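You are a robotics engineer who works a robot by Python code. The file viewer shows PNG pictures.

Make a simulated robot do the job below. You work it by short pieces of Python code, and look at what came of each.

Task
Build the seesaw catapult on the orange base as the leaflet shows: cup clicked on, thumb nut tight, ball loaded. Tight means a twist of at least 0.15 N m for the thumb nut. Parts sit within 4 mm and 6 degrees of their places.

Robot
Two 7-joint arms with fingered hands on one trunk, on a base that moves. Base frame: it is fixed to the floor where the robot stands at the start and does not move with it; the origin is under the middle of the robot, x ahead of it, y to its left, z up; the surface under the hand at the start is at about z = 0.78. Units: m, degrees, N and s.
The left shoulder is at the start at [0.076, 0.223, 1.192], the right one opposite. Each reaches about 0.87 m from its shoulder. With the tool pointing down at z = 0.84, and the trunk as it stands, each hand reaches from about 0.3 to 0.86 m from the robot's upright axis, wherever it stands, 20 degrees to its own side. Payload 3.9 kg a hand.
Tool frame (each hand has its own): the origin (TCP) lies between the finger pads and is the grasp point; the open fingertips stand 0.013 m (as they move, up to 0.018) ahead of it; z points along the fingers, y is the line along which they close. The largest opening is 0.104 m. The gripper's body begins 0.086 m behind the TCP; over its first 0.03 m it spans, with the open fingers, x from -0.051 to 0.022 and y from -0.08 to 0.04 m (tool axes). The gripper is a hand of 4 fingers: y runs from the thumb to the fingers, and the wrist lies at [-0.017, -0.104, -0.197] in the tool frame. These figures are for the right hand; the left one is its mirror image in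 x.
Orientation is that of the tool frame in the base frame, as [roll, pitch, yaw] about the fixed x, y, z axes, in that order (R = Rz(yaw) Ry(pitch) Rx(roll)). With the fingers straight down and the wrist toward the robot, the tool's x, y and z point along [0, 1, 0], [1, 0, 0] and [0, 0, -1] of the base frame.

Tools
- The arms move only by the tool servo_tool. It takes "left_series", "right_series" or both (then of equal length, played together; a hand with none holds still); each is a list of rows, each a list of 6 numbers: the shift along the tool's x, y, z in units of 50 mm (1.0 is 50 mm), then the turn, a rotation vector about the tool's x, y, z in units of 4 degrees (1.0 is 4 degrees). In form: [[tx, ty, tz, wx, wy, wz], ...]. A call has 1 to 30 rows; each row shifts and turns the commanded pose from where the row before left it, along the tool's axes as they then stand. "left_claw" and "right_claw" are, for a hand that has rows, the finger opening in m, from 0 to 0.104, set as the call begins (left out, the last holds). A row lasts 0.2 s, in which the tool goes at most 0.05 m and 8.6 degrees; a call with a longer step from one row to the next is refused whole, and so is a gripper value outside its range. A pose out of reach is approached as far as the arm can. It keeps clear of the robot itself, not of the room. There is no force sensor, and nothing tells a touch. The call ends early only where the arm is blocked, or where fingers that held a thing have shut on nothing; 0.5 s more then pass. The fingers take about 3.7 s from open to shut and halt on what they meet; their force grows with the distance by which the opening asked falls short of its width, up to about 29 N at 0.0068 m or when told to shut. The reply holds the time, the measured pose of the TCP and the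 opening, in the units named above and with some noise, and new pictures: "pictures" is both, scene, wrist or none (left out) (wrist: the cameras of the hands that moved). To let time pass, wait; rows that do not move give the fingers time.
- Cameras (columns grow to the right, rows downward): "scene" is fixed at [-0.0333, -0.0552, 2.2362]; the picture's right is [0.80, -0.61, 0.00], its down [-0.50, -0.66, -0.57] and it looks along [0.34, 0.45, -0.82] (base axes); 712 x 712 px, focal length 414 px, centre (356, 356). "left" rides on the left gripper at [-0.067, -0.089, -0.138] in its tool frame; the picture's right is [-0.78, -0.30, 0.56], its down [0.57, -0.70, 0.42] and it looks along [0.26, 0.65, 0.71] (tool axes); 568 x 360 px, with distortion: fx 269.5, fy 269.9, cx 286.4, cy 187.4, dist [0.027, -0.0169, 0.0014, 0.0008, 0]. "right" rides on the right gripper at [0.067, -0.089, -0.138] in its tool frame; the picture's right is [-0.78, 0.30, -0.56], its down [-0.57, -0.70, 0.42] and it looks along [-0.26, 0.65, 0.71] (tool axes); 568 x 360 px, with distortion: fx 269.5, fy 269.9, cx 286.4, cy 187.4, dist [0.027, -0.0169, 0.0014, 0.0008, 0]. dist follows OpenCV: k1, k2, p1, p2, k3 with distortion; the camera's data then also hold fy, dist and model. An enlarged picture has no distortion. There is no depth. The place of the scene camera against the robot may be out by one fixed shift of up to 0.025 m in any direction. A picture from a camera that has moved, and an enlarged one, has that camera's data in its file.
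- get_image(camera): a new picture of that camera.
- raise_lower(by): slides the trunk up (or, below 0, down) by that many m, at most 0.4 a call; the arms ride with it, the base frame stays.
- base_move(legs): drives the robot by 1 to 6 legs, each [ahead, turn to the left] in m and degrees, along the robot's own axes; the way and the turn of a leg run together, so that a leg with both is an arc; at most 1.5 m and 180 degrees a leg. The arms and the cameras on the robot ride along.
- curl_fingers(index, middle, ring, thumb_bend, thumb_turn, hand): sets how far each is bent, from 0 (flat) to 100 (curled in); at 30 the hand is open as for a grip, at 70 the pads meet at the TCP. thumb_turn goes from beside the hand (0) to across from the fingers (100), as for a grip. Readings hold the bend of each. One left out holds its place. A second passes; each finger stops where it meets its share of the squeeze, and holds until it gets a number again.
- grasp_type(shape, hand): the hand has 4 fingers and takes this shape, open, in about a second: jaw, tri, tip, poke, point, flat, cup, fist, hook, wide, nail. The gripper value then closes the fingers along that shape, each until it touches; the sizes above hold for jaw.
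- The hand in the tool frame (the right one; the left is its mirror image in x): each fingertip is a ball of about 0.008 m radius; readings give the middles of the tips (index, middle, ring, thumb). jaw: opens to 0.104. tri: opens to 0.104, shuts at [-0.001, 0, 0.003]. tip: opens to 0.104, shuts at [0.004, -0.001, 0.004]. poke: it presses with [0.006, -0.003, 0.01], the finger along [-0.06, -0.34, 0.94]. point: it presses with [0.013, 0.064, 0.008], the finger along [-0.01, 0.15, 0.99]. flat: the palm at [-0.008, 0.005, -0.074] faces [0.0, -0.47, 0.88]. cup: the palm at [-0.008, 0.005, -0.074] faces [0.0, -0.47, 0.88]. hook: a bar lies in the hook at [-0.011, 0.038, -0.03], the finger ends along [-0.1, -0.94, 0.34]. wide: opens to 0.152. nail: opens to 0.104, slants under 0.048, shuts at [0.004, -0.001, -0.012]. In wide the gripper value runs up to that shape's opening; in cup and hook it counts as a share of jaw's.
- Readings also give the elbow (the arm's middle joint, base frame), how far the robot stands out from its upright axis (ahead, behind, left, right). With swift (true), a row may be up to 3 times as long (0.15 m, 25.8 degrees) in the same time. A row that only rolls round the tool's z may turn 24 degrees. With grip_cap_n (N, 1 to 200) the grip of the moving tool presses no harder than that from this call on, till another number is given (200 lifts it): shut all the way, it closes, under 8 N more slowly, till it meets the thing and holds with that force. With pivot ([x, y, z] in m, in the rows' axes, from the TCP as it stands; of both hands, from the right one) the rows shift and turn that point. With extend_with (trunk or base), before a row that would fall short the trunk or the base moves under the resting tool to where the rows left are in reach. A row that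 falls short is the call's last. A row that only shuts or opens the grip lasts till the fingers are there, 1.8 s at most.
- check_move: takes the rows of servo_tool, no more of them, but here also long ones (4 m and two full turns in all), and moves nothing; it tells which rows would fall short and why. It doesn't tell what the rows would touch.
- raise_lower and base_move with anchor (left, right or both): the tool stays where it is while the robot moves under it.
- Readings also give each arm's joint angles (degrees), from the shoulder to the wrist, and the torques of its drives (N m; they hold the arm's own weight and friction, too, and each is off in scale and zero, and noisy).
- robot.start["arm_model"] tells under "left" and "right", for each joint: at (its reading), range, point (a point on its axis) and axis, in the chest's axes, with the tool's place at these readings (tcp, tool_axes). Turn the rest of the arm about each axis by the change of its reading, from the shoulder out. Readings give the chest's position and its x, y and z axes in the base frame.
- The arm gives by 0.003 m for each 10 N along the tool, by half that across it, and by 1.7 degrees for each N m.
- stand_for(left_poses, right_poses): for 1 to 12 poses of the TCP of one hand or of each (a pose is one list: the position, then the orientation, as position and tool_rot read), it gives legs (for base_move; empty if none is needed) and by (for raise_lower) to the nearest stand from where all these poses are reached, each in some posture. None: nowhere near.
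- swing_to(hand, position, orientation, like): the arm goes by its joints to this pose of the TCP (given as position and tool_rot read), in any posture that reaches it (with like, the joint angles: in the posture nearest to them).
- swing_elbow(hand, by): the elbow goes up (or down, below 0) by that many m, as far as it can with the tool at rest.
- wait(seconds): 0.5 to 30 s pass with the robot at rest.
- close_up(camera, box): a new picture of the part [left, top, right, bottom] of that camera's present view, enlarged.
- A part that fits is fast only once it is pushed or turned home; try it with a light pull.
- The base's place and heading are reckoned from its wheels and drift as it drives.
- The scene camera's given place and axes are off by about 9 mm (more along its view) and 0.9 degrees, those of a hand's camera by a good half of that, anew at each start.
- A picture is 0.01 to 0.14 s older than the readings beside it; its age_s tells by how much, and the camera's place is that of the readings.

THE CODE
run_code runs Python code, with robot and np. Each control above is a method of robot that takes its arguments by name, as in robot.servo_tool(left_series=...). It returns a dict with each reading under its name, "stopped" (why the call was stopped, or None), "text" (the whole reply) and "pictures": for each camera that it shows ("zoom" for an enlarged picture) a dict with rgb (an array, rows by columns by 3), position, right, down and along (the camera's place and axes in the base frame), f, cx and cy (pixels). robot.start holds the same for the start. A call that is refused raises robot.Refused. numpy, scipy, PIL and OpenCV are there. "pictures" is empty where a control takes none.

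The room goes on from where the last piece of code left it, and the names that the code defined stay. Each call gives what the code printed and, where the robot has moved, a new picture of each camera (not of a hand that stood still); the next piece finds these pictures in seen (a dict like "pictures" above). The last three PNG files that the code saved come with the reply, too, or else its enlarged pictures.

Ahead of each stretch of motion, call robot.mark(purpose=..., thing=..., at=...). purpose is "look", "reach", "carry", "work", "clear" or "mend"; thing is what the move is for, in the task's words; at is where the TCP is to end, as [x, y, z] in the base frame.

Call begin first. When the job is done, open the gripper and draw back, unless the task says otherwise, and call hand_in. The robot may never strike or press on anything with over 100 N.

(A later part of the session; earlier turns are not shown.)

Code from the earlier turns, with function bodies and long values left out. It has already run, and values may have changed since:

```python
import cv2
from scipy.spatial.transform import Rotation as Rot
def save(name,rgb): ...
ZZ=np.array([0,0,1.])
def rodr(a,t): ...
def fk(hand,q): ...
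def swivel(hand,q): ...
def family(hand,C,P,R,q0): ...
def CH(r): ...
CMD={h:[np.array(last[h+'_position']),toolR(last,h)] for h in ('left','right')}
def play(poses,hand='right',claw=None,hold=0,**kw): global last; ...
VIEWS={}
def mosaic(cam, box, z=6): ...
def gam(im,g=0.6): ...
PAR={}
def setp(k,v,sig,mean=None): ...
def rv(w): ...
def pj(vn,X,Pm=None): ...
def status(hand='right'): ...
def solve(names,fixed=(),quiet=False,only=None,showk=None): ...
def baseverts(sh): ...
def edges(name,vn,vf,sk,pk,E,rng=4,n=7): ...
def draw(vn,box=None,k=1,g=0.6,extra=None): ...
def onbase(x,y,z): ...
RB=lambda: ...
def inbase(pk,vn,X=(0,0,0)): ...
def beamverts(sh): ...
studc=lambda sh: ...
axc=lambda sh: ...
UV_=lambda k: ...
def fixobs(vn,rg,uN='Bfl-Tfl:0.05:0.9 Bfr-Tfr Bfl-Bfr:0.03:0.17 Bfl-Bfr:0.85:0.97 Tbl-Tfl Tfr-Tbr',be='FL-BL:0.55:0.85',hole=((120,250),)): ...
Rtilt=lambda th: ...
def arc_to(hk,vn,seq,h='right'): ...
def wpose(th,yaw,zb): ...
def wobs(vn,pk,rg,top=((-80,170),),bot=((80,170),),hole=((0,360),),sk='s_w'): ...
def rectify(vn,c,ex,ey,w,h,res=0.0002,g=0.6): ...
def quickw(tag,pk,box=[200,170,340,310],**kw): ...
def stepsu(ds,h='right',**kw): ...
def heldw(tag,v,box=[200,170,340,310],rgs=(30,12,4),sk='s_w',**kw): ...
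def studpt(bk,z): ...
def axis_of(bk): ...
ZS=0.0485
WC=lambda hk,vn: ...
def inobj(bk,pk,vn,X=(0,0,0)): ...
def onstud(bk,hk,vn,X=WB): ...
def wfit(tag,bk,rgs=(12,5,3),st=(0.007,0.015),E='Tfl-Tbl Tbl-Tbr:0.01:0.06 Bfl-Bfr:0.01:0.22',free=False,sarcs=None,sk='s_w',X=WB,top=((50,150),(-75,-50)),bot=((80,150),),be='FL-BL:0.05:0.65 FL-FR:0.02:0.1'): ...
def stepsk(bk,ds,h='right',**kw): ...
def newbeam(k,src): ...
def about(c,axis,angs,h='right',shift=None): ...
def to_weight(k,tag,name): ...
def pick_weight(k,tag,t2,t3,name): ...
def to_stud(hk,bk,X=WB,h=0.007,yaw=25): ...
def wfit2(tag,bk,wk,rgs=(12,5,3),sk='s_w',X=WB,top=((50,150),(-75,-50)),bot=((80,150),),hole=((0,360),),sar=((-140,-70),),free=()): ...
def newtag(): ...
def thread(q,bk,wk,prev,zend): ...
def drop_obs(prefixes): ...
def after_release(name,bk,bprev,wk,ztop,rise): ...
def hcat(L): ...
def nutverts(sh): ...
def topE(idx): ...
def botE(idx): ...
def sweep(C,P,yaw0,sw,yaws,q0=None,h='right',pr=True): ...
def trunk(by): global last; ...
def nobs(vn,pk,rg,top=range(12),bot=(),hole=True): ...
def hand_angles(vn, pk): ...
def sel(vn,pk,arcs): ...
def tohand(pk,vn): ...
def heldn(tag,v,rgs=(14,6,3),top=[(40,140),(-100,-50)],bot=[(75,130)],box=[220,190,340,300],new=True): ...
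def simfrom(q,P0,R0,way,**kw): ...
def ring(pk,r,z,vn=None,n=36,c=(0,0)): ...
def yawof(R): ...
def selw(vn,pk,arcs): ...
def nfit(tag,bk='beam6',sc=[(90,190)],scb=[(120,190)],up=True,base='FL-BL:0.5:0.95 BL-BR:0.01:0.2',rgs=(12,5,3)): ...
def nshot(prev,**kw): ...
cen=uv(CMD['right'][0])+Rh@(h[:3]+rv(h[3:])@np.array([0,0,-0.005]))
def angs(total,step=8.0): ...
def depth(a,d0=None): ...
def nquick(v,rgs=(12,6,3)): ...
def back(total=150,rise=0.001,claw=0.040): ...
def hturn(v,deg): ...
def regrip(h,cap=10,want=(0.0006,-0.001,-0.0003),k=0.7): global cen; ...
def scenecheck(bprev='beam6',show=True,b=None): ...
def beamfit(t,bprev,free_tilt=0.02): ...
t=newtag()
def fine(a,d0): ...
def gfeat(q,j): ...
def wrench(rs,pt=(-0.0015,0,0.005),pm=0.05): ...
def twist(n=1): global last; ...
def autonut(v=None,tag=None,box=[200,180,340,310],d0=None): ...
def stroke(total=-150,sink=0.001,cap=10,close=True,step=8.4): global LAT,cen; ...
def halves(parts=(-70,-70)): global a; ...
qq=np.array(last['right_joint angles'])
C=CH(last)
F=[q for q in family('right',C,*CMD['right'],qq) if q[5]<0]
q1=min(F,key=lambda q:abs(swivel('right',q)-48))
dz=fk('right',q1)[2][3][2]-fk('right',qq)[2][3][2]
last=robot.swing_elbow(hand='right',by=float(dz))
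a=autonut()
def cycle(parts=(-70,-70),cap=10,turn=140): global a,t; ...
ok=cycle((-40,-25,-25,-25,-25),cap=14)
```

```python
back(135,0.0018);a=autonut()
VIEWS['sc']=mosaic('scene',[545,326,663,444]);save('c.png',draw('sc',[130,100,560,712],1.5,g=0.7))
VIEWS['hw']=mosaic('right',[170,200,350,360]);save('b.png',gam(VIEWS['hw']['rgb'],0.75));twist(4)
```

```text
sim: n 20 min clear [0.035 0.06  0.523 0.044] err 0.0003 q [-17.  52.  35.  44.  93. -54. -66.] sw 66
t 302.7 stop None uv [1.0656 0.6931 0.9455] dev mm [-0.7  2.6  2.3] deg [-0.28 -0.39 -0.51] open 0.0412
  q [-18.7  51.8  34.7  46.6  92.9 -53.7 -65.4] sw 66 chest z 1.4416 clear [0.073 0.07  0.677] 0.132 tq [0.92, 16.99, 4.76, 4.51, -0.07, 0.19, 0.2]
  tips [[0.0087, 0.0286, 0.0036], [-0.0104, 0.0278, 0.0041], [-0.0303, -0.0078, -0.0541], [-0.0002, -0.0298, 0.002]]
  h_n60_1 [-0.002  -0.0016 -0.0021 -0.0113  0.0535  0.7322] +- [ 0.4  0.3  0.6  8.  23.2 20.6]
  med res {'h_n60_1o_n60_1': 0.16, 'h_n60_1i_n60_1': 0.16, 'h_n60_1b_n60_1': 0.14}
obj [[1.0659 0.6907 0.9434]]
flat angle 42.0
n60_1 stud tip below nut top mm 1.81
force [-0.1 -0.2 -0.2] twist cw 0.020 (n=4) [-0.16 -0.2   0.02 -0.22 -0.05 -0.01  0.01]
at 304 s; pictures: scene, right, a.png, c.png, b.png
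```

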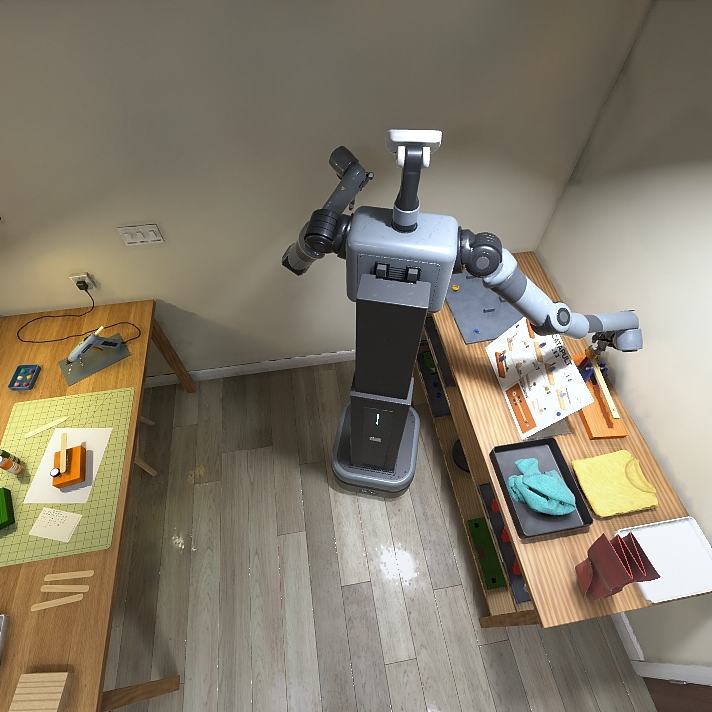

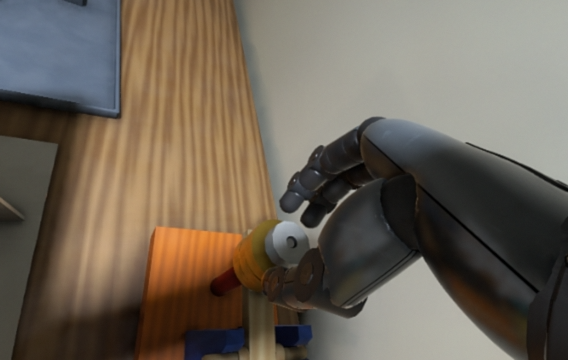

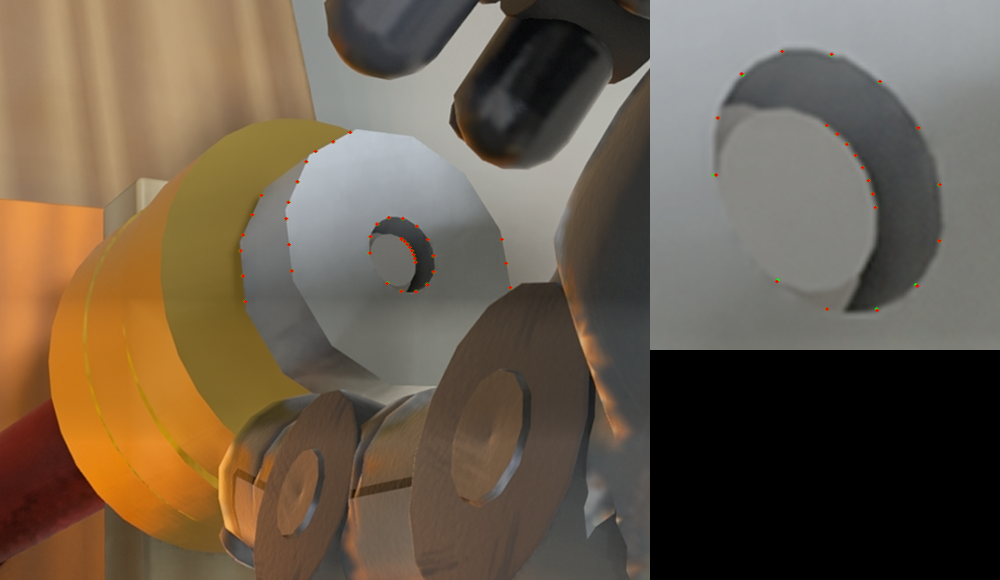

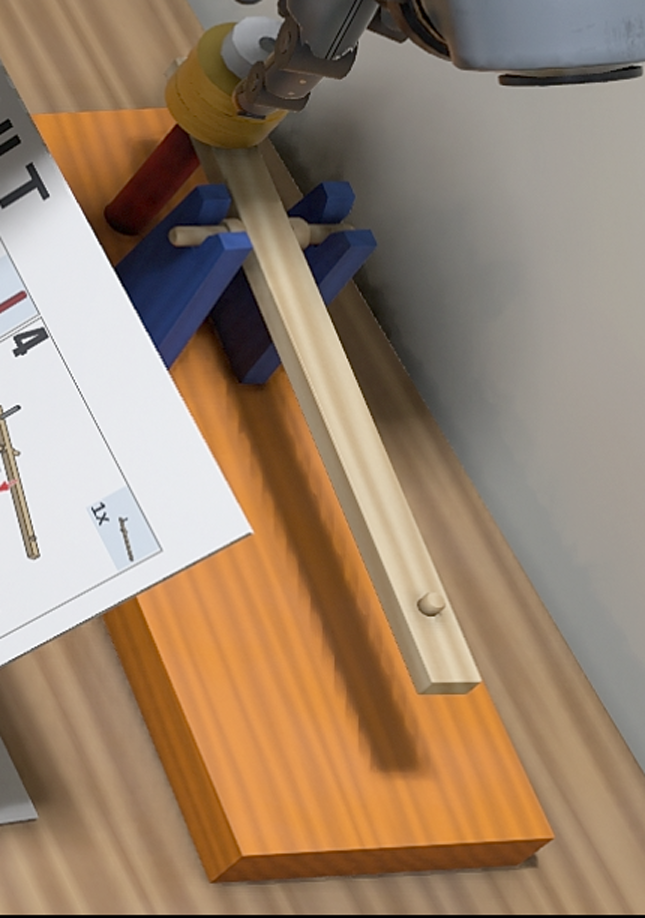

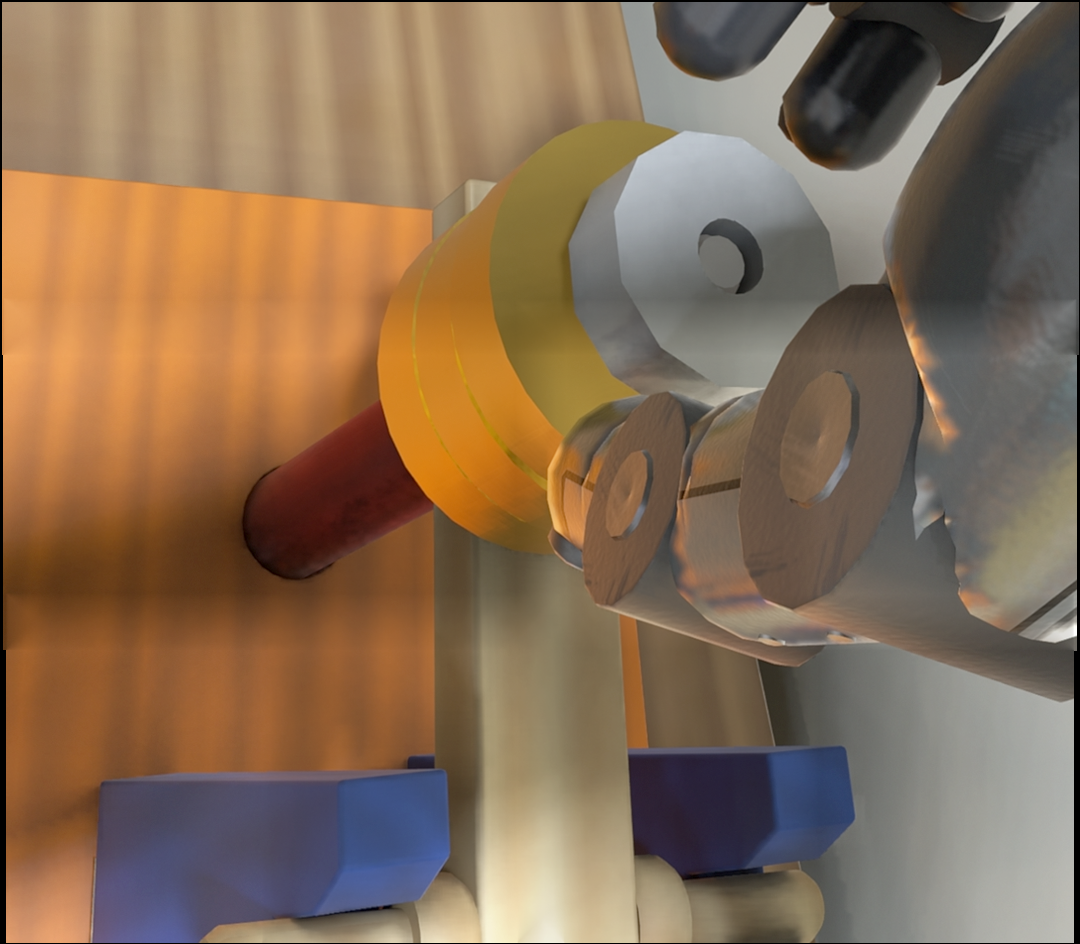

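```python
d=np.array([0,-0.0018,0.0003]);cen=cen+d;stepsu([1000*d],claw=0.0,hold=1,grip_cap_n=18);print(last['right_opening'])
LOG=[]
def tight(p_,n=5):
    global a
    f0=np.degrees(PAR['h_'+a][5]);fz=wrench([last])[0][2];sink=float(np.clip((fz+3)*0.0004,0,0.0012))
    stroke(p_,sink=sink,close=False,step=5);a=autonut(box=[170,180,350,360]);tw=twist(n)
    lag=(np.degrees(PAR['h_'+a][5])-f0+10)%30-10;print('>> lag %.1f yaw %.0f twist %.3f'%(lag,yawof(CMD['right'][1]),tw))
    s='sc_'+a;VIEWS[s]=mosaic('scene',[545,326,663,444]);LOG.append((a,s,lag,tw))
    save('c.png',draw(s,[130,100,560,712],1.5,g=0.7));save('b.png',gam(VIEWS[a]['rgb'][150:],0.75));return tw,lag
tw,lag=tight(-15)
if tw<0.12 and lag<7: tw,lag=tight(-15)
```

```text
0.0266
sim: n 4 min clear [0.064 0.07  0.678 0.115] err 0.0002 q [-26.  48.  32.  59.  85. -41. -40.] sw 70
t 306.2 stop None uv [1.0635 0.6911 0.9461] dev mm [-2.9  2.3  3.7] deg [-0.25 -0.19 -0.44] open 0.0211
  q [-26.7  47.7  32.3  61.3  83.6 -41.  -39.3] sw 69 chest z 1.4417 clear [0.065 0.073 0.681] 0.117 tq [-0.83, 13.4, 5.28, 4.28, -0.32, 0.43, 0.27]
  tips [[0.0082, 0.0166, 0.0045], [-0.0107, 0.0174, 0.0038], [-0.0297, -0.0067, -0.0615], [-0.0032, -0.0204, 0.0024]]
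  h_n61_1 [-0.0001 -0.0024 -0.0029 -0.0129  0.0483  0.9011] +- [ 0.4  0.3  0.6  8.9 24.6 21.7]
  med res {'h_n61_1o_n61_1': 0.14, 'h_n61_1i_n61_1': 0.31, 'h_n61_1b_n61_1': 0.23}
obj [[1.0651 0.6894 0.9431]]
flat angle 51.6
n61_1 stud tip below nut top mm 1.68
force [-0.6  0.1 -2.8] twist cw 0.130 (n=5) [-0.42 -1.26 -1.19 -0.92  0.06 -0.31  0.09]
>> lag 9.7 yaw 42 twist 0.130
at 308 s; pictures: scene, right, a.png, c.png, b.png
```

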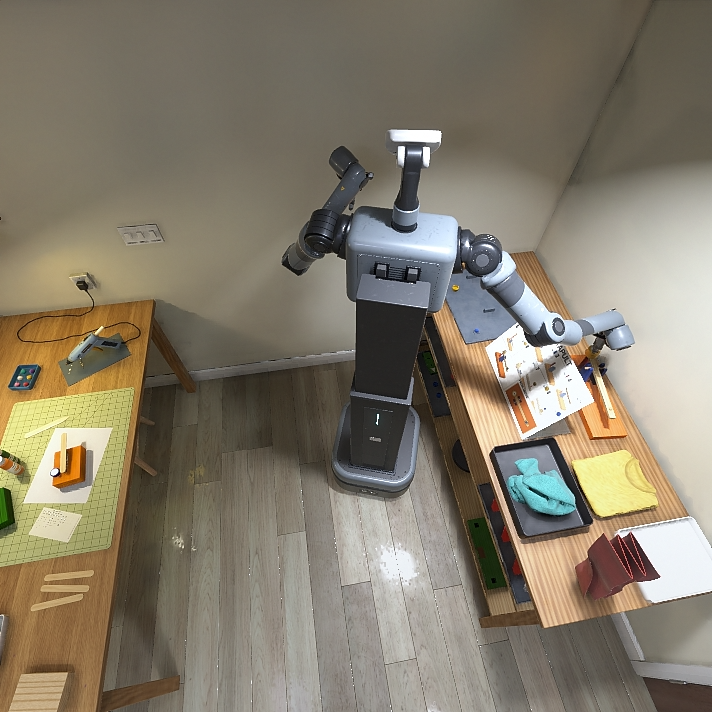

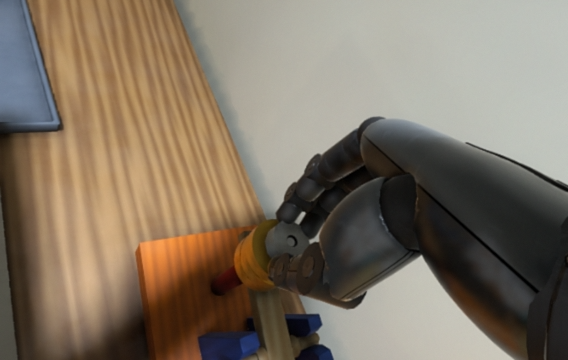

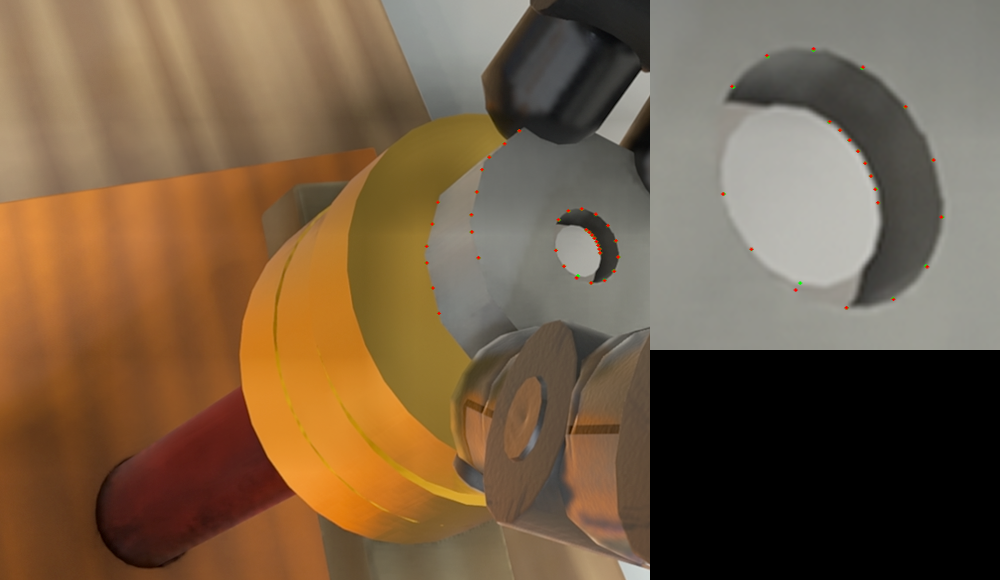

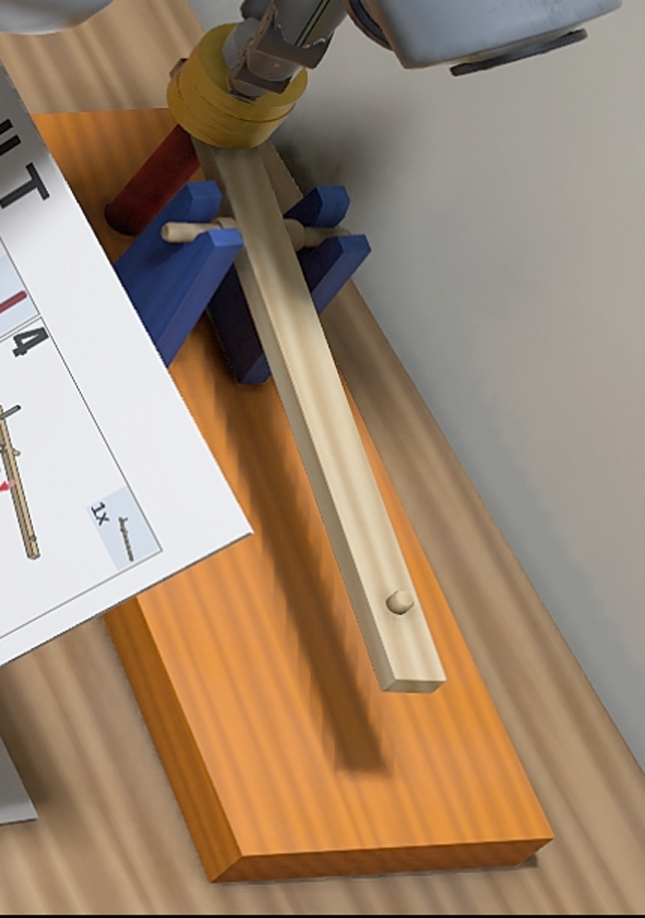

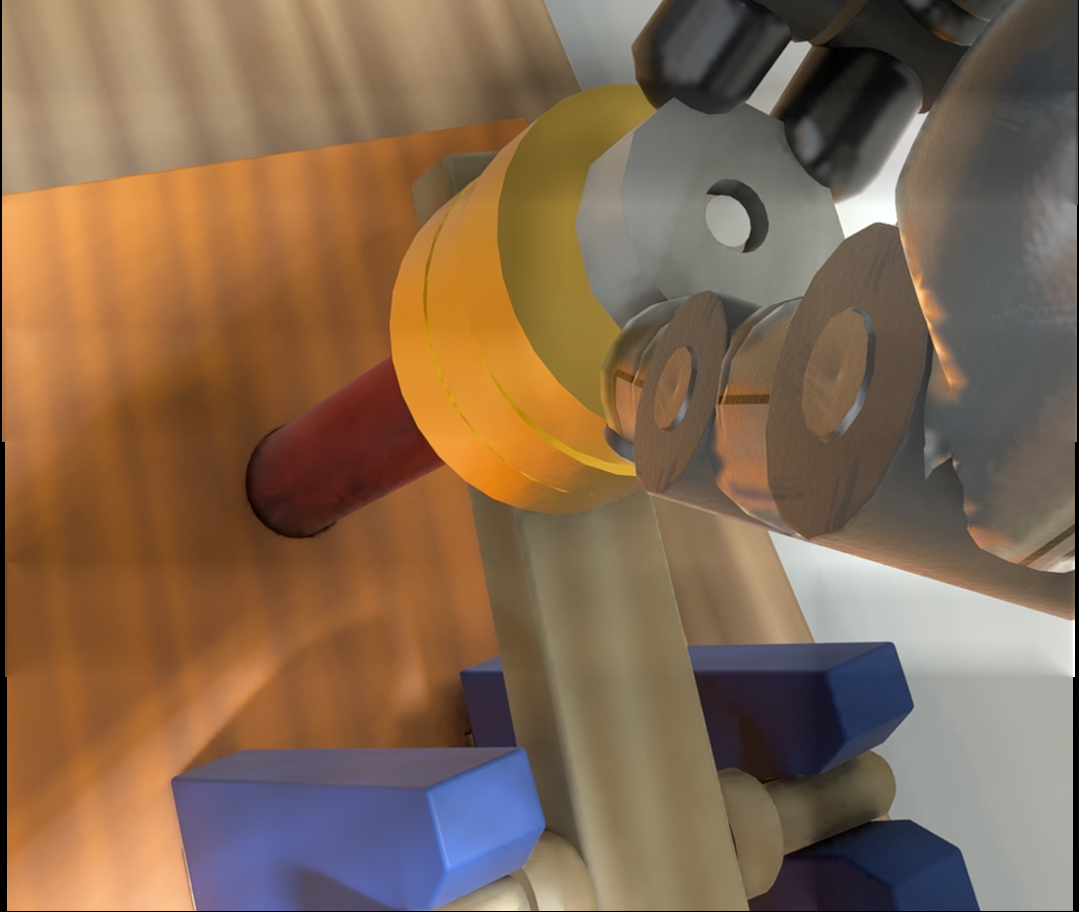

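```python
tw,lag=tight(-10,n=6)
```

```text
sim: n 3 min clear [0.063 0.072 0.686 0.103] err 0.0001 q [-29.  46.  29.  66.  72. -34. -19.] sw 71
t 309.2 stop None uv [1.0644 0.6924 0.9466] dev mm [-2.1  3.5  4.4] deg [-0.24 -0.33 -0.61] open 0.021
  q [-29.7  45.8  29.5  67.6  71.1 -34.7 -18.2] sw 70 chest z 1.4416 clear [0.064 0.075 0.683] 0.105 tq [-1.75, 12.33, 5.23, 3.95, -0.46, 0.29, 0.36]
  tips [[0.0082, 0.0166, 0.0045], [-0.0109, 0.0172, 0.0037], [-0.0295, -0.004, -0.0651], [0.0004, -0.0201, 0.0017]]
  h_n62_1 [-0.0001 -0.0015 -0.003  -0.0169  0.0562  0.8503] +- [ 0.4  0.3  0.6  9.4 25.5 22.2]
  med res {'h_n62_1o_n62_1': 0.16, 'h_n62_1i_n62_1': 0.34, 'h_n62_1b_n62_1': 0.1}
obj [[1.0652 0.6912 0.9436]]
flat angle 48.7
n62_1 stud tip below nut top mm 1.59
force [-1.  -0.4 -3.4] twist cw 0.222 (n=6) [-1.18 -1.75 -1.58 -1.01  0.15 -0.49  0.14]
>> lag -2.9 yaw 32 twist 0.222
at 312 s; pictures: scene, right, a.png, c.png, b.png
```

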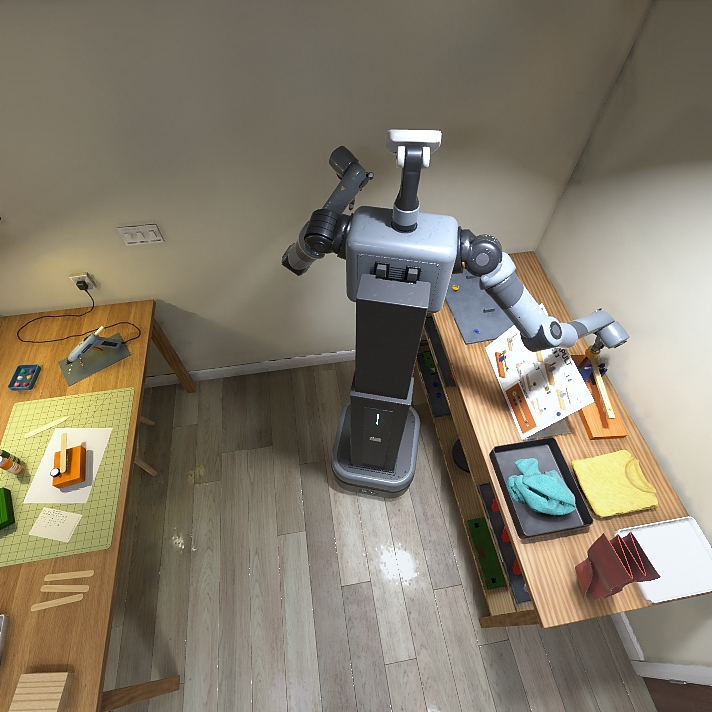

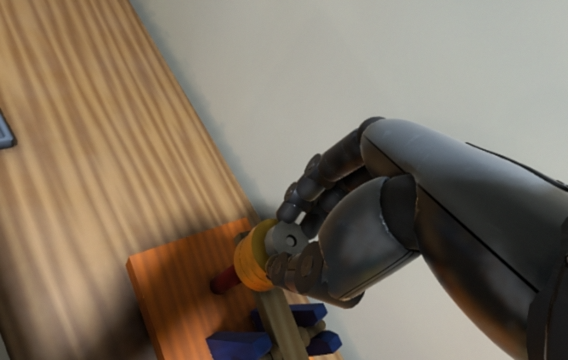

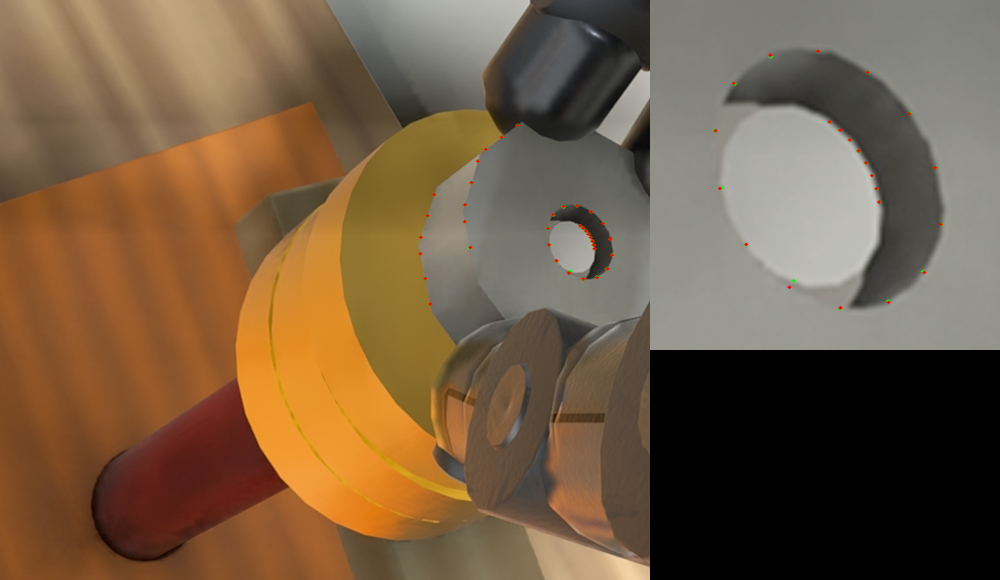

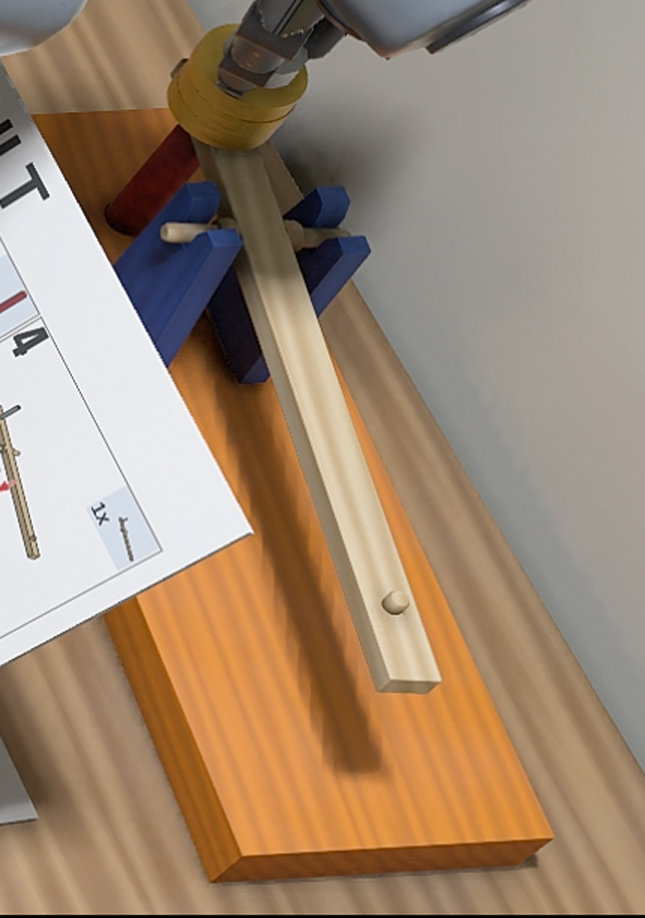

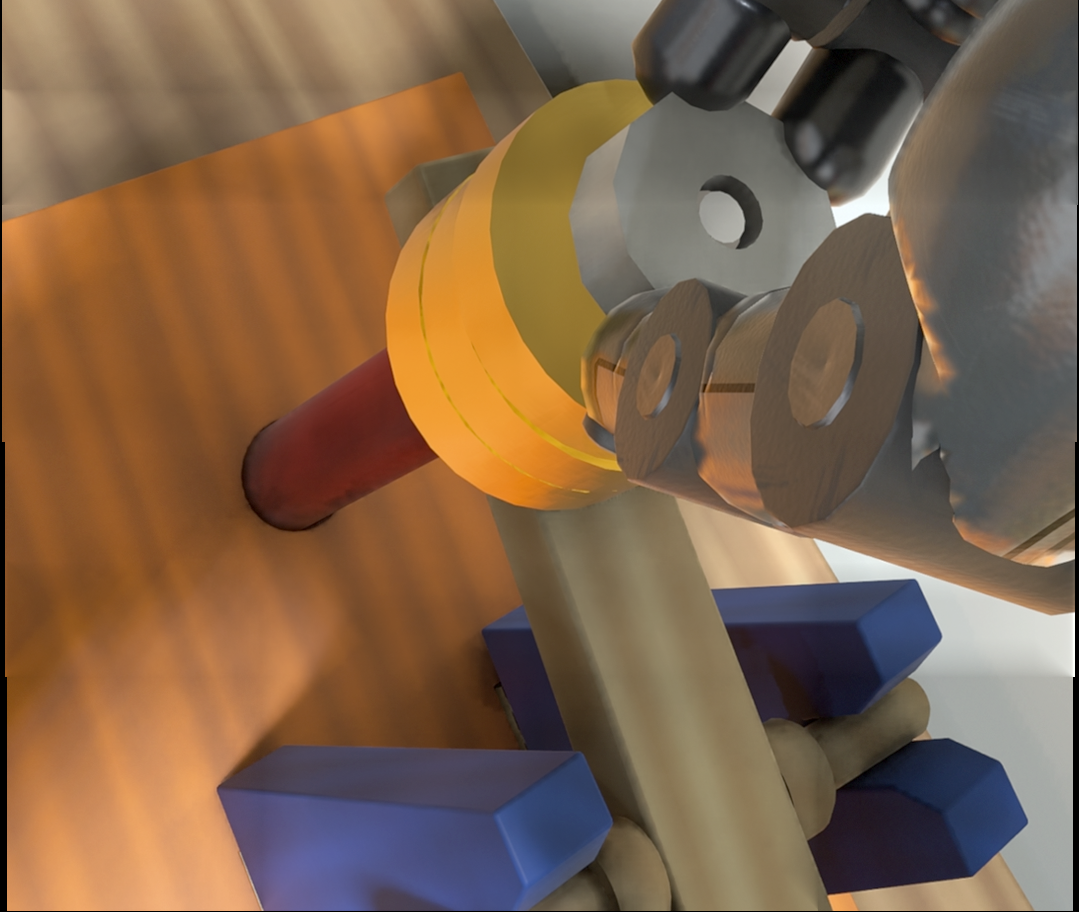

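```python
tw,lag=tight(-8,n=7)
```

```text
sim: n 3 min clear [0.063 0.074 0.677 0.083] err 0.0000 q [-30.  43.  29.  69.  58. -33.  -1.] sw 67
t 312.7 stop None uv [1.065  0.6929 0.9462] dev mm [-1.6  3.9  4. ] deg [-0.43  0.05 -0.88] open 0.0208
  q [-30.8  43.7  28.2  71.1  58.6 -32.   -0.6] sw 68 chest z 1.4413 clear [0.064 0.076 0.676] 0.084 tq [-0.8, 11.77, 6.02, 4.5, -0.44, 0.41, 0.35]
  tips [[0.0082, 0.0166, 0.0045], [-0.0107, 0.0172, 0.0038], [-0.0295, -0.004, -0.0651], [0.0005, -0.0198, 0.0028]]
  h_n63_1 [-0.0004 -0.001  -0.0027 -0.0317  0.0571  0.8339] +- [ 0.4  0.3  0.6  8.4 24.7 21.8]
  med res {'h_n63_1o_n63_1': 0.16, 'h_n63_1i_n63_1': 0.35, 'h_n63_1b_n63_1': 0.16}
obj [[1.0651 0.6919 0.9434]]
flat angle 47.8
n63_1 stud tip below nut top mm 1.65
force [-0.9  0.2 -1.9] twist cw 0.202 (n=7) [-0.68 -1.18 -1.03 -0.43  0.24 -0.32  0.15]
>> lag -0.9 yaw 24 twist 0.202
at 316 s; pictures: scene, right, a.png, c.png, b.png
```

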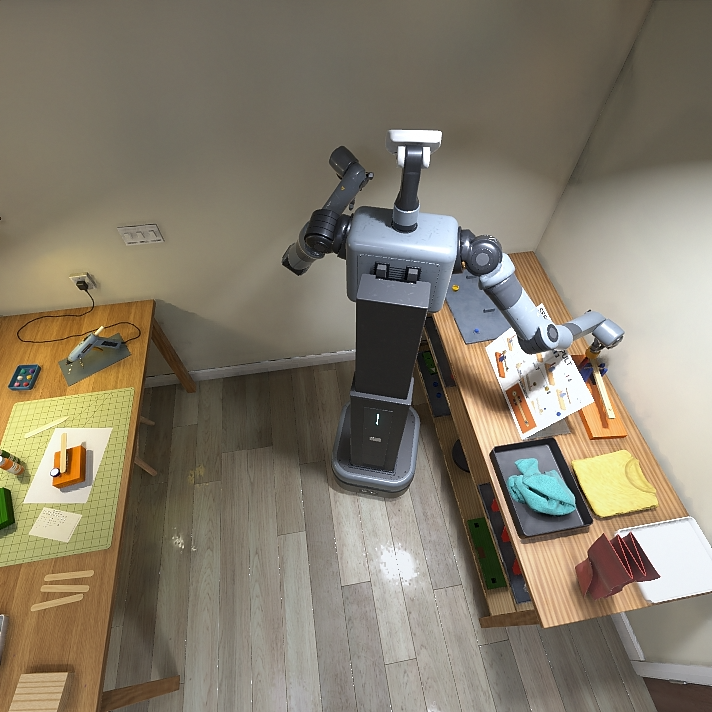

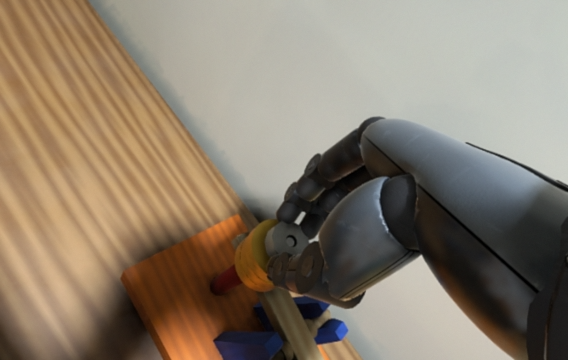

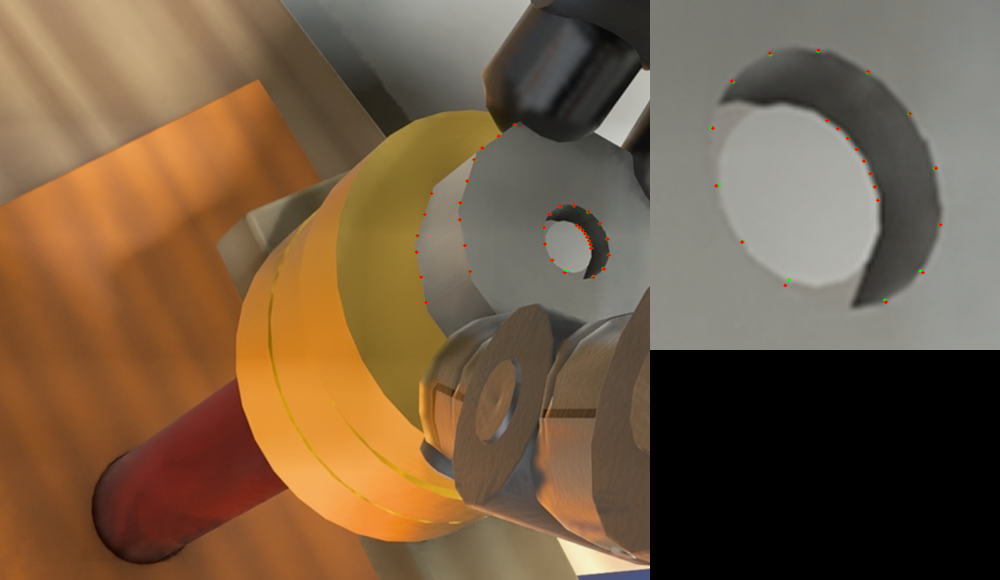

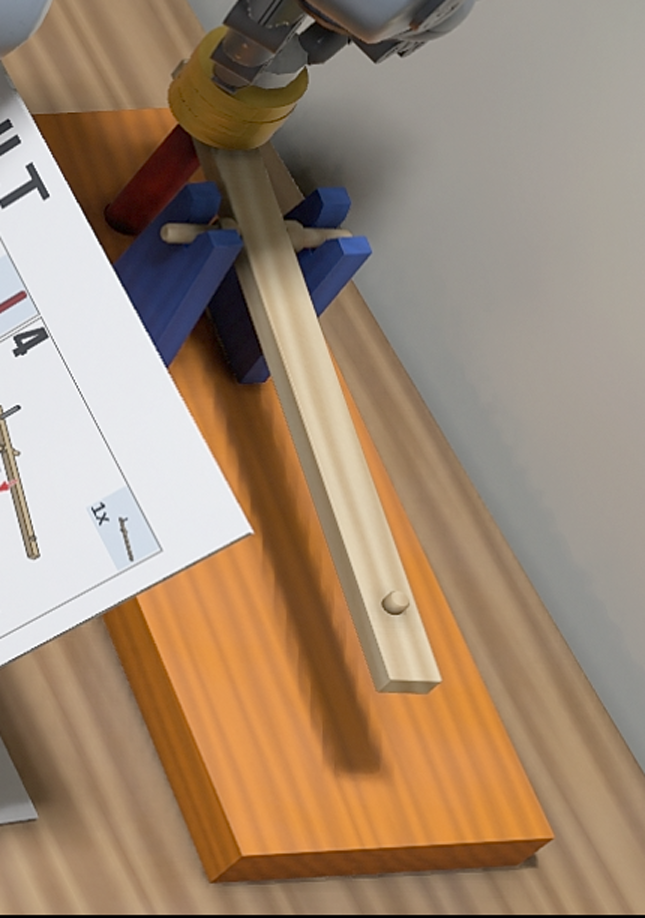

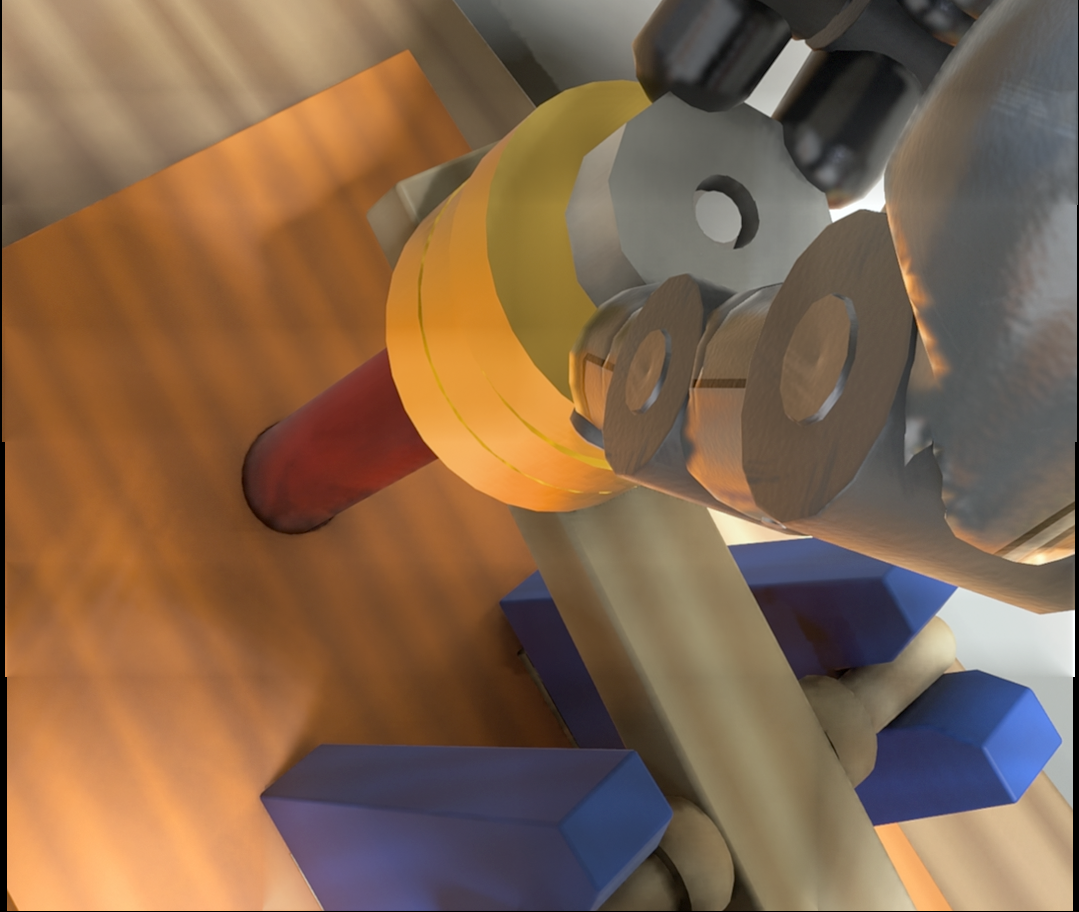

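```python
tw,lag=tight(-14,n=7)
```

```text
sim: n 4 min clear [0.049 0.076 0.655 0.057] err 0.0002 q [-27.  37.  31.  72.  34. -36.  24.] sw 56
t 317.0 stop None uv [1.0638 0.6935 0.9461] dev mm [-2.8  4.5  4.4] deg [-0.61 -0.13 -0.77] open 0.0205
  q [-27.2  36.3  31.6  73.8  33.8 -36.1  23. ] sw 56 chest z 1.4413 clear [0.051 0.079 0.652] 0.058 tq [0.02, 10.38, 5.19, 4.85, -0.52, 0.2, 0.42]
  tips [[0.0082, 0.0166, 0.0045], [-0.0115, 0.0177, 0.0037], [-0.0295, -0.004, -0.0651], [-0.0019, -0.0201, 0.002]]
  h_n64_1 [-0.0002 -0.0022 -0.0028 -0.0278  0.0561  0.9437] +- [ 0.4  0.3  0.6  8.6 23.9 22.2]
  med res {'h_n64_1o_n64_1': 0.36, 'h_n64_1i_n64_1': 0.27, 'h_n64_1b_n64_1': 0.21}
obj [[1.0642 0.6914 0.9433]]
flat angle 54.1
n64_1 stud tip below nut top mm 1.61
force [-1.2  0.6 -3.5] twist cw 0.299 (n=7) [-0.72 -1.95 -1.53 -1.06  0.51 -0.56  0.22]
>> lag 6.3 yaw 10 twist 0.299
at 320 s; pictures: scene, right, a.png, c.png, b.png
```

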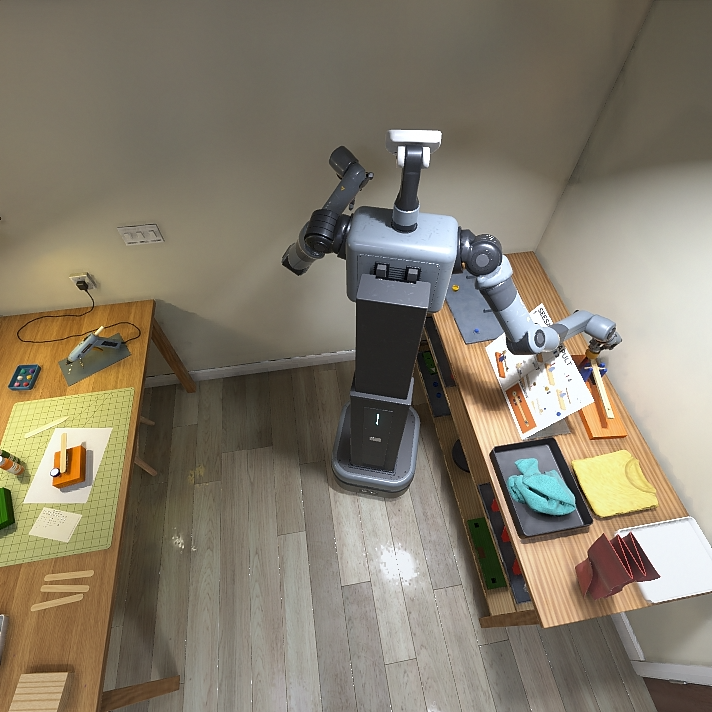

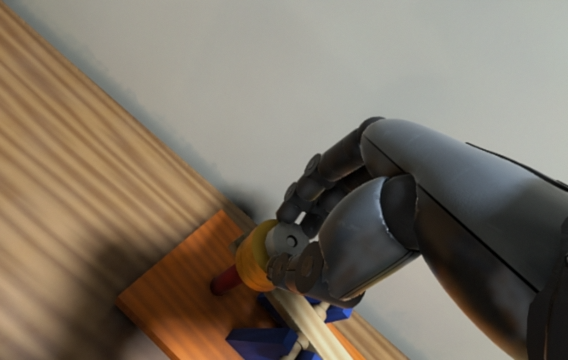

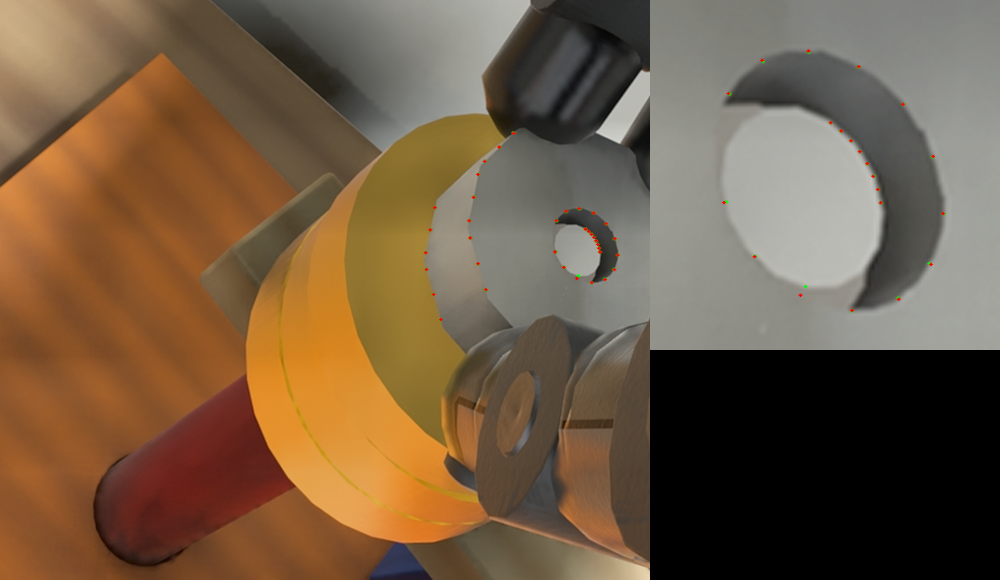

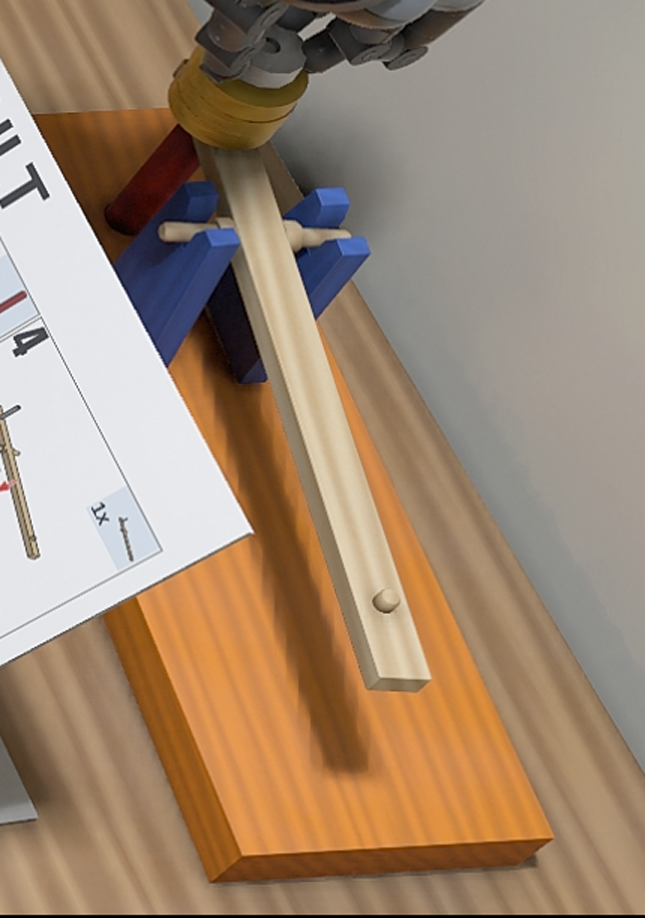

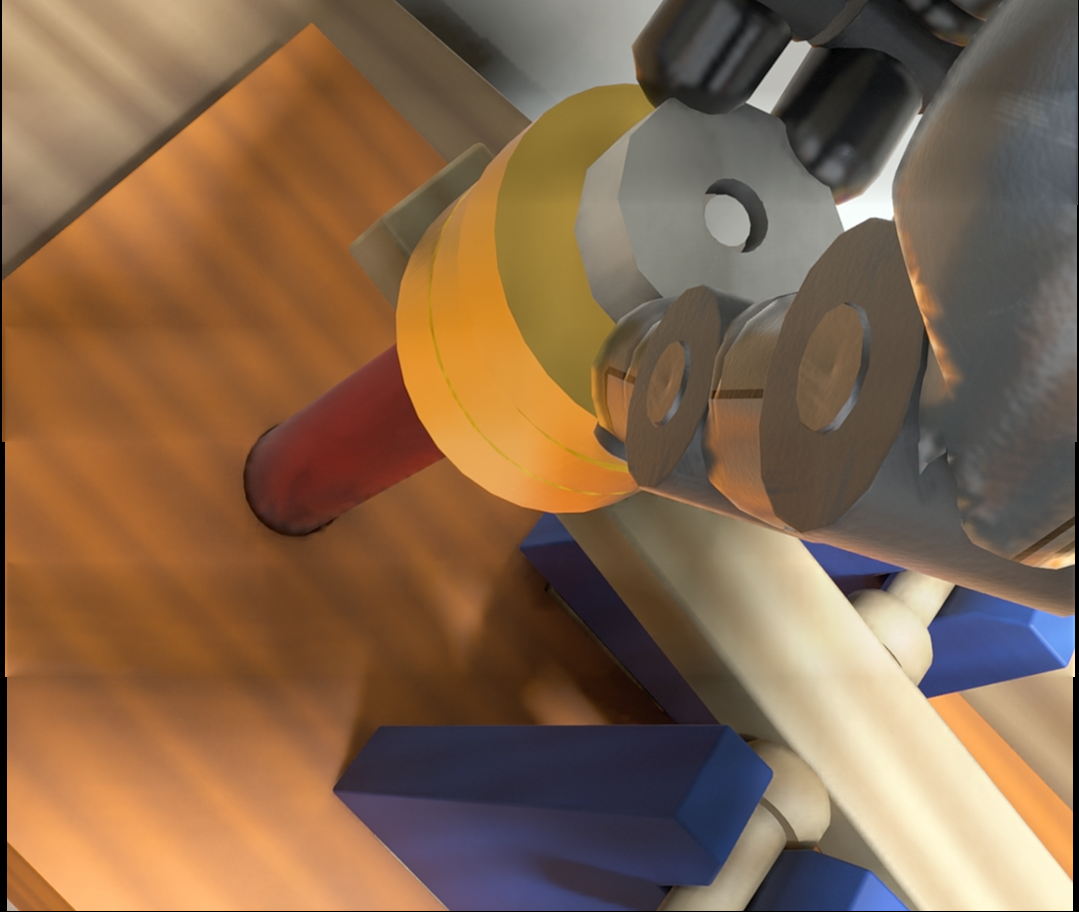

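```python
BEAME='Tbl-Tbr:0.42:0.7 Tbl-Tbr:0.7:0.97 Bfl-Bfr:0.45:0.7 Bfl-Bfr:0.7:0.97 Tfr-Tbr Bfr-Bbr Tbl-Tbr:0.2:0.27'
def gradscore(vn,P,D,cap=40):
    p_=VIEWS[vn]
    if 'gx' not in p_: im=cv2.GaussianBlur(p_['rgb'].astype(np.float32),(0,0),1.0);p_['gx']=cv2.Sobel(im,cv2.CV_32F,1,0);p_['gy']=cv2.Sobel(im,cv2.CV_32F,0,1)
    p=pj(vn,P);d=pj(vn,D)-p;n=np.c_[-d[:,1],d[:,0]]/np.linalg.norm(d,axis=1)[:,None];p=p.round().astype(int);X=np.clip(p[:,0],0,p_['gx'].shape[1]-1);Y=np.clip(p[:,1],0,p_['gx'].shape[0]-1)
    return np.minimum(np.linalg.norm(p_['gx'][Y,X]*n[:,:1]+p_['gy'][Y,X]*n[:,1:],axis=-1),cap).mean()
def beampose(x,y,yaw): return np.r_[onbase(x,y,0.0845),Rot.from_matrix(RB()@rodr(ZZ,np.radians(yaw))@rv(np.array([-0.0038,0.003,0]))).as_rotvec()]
def scenecheck(b=None,E=BEAME,show=True):
    if b is None: b=newtag()+'3';VIEWS[b]=mosaic('scene',[545,326,663,444])
    bk='bm_'+b;ba='ba_'+b;best=[];V=beamverts(PAR['s_beam']);P=[];D=[]
    setp(ba,PAR['base'],[.01,.01,1e-5,1e-5,1e-5,.1])
    for rg in (4,2):
        edges('sc2',b,baseverts,'s_base',ba,'BL-BR:0.87:0.98 FR-BR FL-FR:0.75:0.97 FL-BL:0.28:0.5',rg);solve(['sc2'],only=[ba],quiet=True)
    for e in E.split():
        e=e.split(':');A_,B_=[np.array(V[k]) for k in e[0].split('-')];t0,t1=(float(e[1]),float(e[2])) if len(e)>1 else (0.13,0.87)
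        for k in np.linspace(t0,t1,7): P.append(A_+(B_-A_)*k);D.append(A_+(B_-A_)*(k+0.01))
    P=np.array(P);D=np.array(D)
    for yw in np.arange(-10,5,0.4):
        for xs in np.arange(-0.004,0.0041,0.001):
            for y in (-0.003,-0.0015,0,0.0015,0.003):
                c=beampose(xs+0.062*np.radians(yw),y,yw);R=rv(c[3:]);best.append((gradscore(b,P@R.T+c[:3],D@R.T+c[:3],120),list(c)))
    setp(bk,max(best)[1],[.003,.003,.0002,.002,.002,.05])
    for rg in (3,2): edges('sc1',b,beamverts,'s_beam',bk,E,rg);solve(['sc1'],only=[bk],quiet=True)
    print('beam in base',inbase(bk,None),'stud',inbase(bk,None,(0,0.0618,ZS))[0],'peg',inbase(bk,None,(0,-0.1776,0.0124))[0],'base moved',np.round(1000*(PAR[ba]-PAR['base'])[:2],1),np.round(np.degrees(PAR[ba][5]-PAR['base'][5]),2))
    if show: save('c.png',draw(b,[130,100,560,712],1.5,g=0.7))
    return bk
bk=scenecheck(LOG[-1][1])
pp=about(cen,(0,0,1),angs(13,4));play(pp,grip_cap_n=14);status();a=autonut(box=[170,180,350,360]);twist(2)
bk=scenecheck()
```

```text
beam in base (array([-6.99,  0.59, 84.51]), array([-0.2 ,  0.18, -6.74])) stud [  0.43  62.13 132.78] peg [ -27.79 -175.74   97.57] base moved [-0.5  0.3] 0.11
t 321.5 stop None uv [1.0654 0.6917 0.9455] dev mm [-1.2  2.7  3.8] deg [-0.67 -0.24 -0.43] open 0.0222
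  q [-31.   43.1  27.9  71.8  55.4 -31.6   3. ] sw 68 chest z 1.4413 clear [0.063 0.078 0.674] 0.078 tq [-1.19, 12.24, 6.06, 4.41, -0.6, 0.32, 0.29]
  tips [[0.0087, 0.0183, 0.0038], [-0.0113, 0.0153, 0.0029], [-0.0295, -0.004, -0.0651], [0.0031, -0.0194, 0.0036]]
  h_n65_1 [-0.0002 -0.0001 -0.0027 -0.031   0.0604  0.717 ] +- [ 0.4  0.3  0.7  9.  24.3 21. ]
  med res {'h_n65_1o_n65_1': 0.27, 'h_n65_1i_n65_1': 0.22, 'h_n65_1b_n65_1': 0.15}
obj [[1.0654 0.6916 0.9428]]
flat angle 41.1
n65_1 stud tip below nut top mm 1.58
force [-1.1 -0.2 -1.5] twist cw 0.143 (n=2) [-0.63 -1.2  -0.86 -0.45  0.09 -0.38  0.1 ]
beam in base (array([-5.83,  0.48, 84.51]), array([-0.21,  0.18, -4.48])) stud [ -0.85  62.26 132.77] peg [ -19.65 -176.54   97.58] base moved [-0.4  0.3] 0.1
at 322 s; pictures: scene, right, a.png, c.png
```

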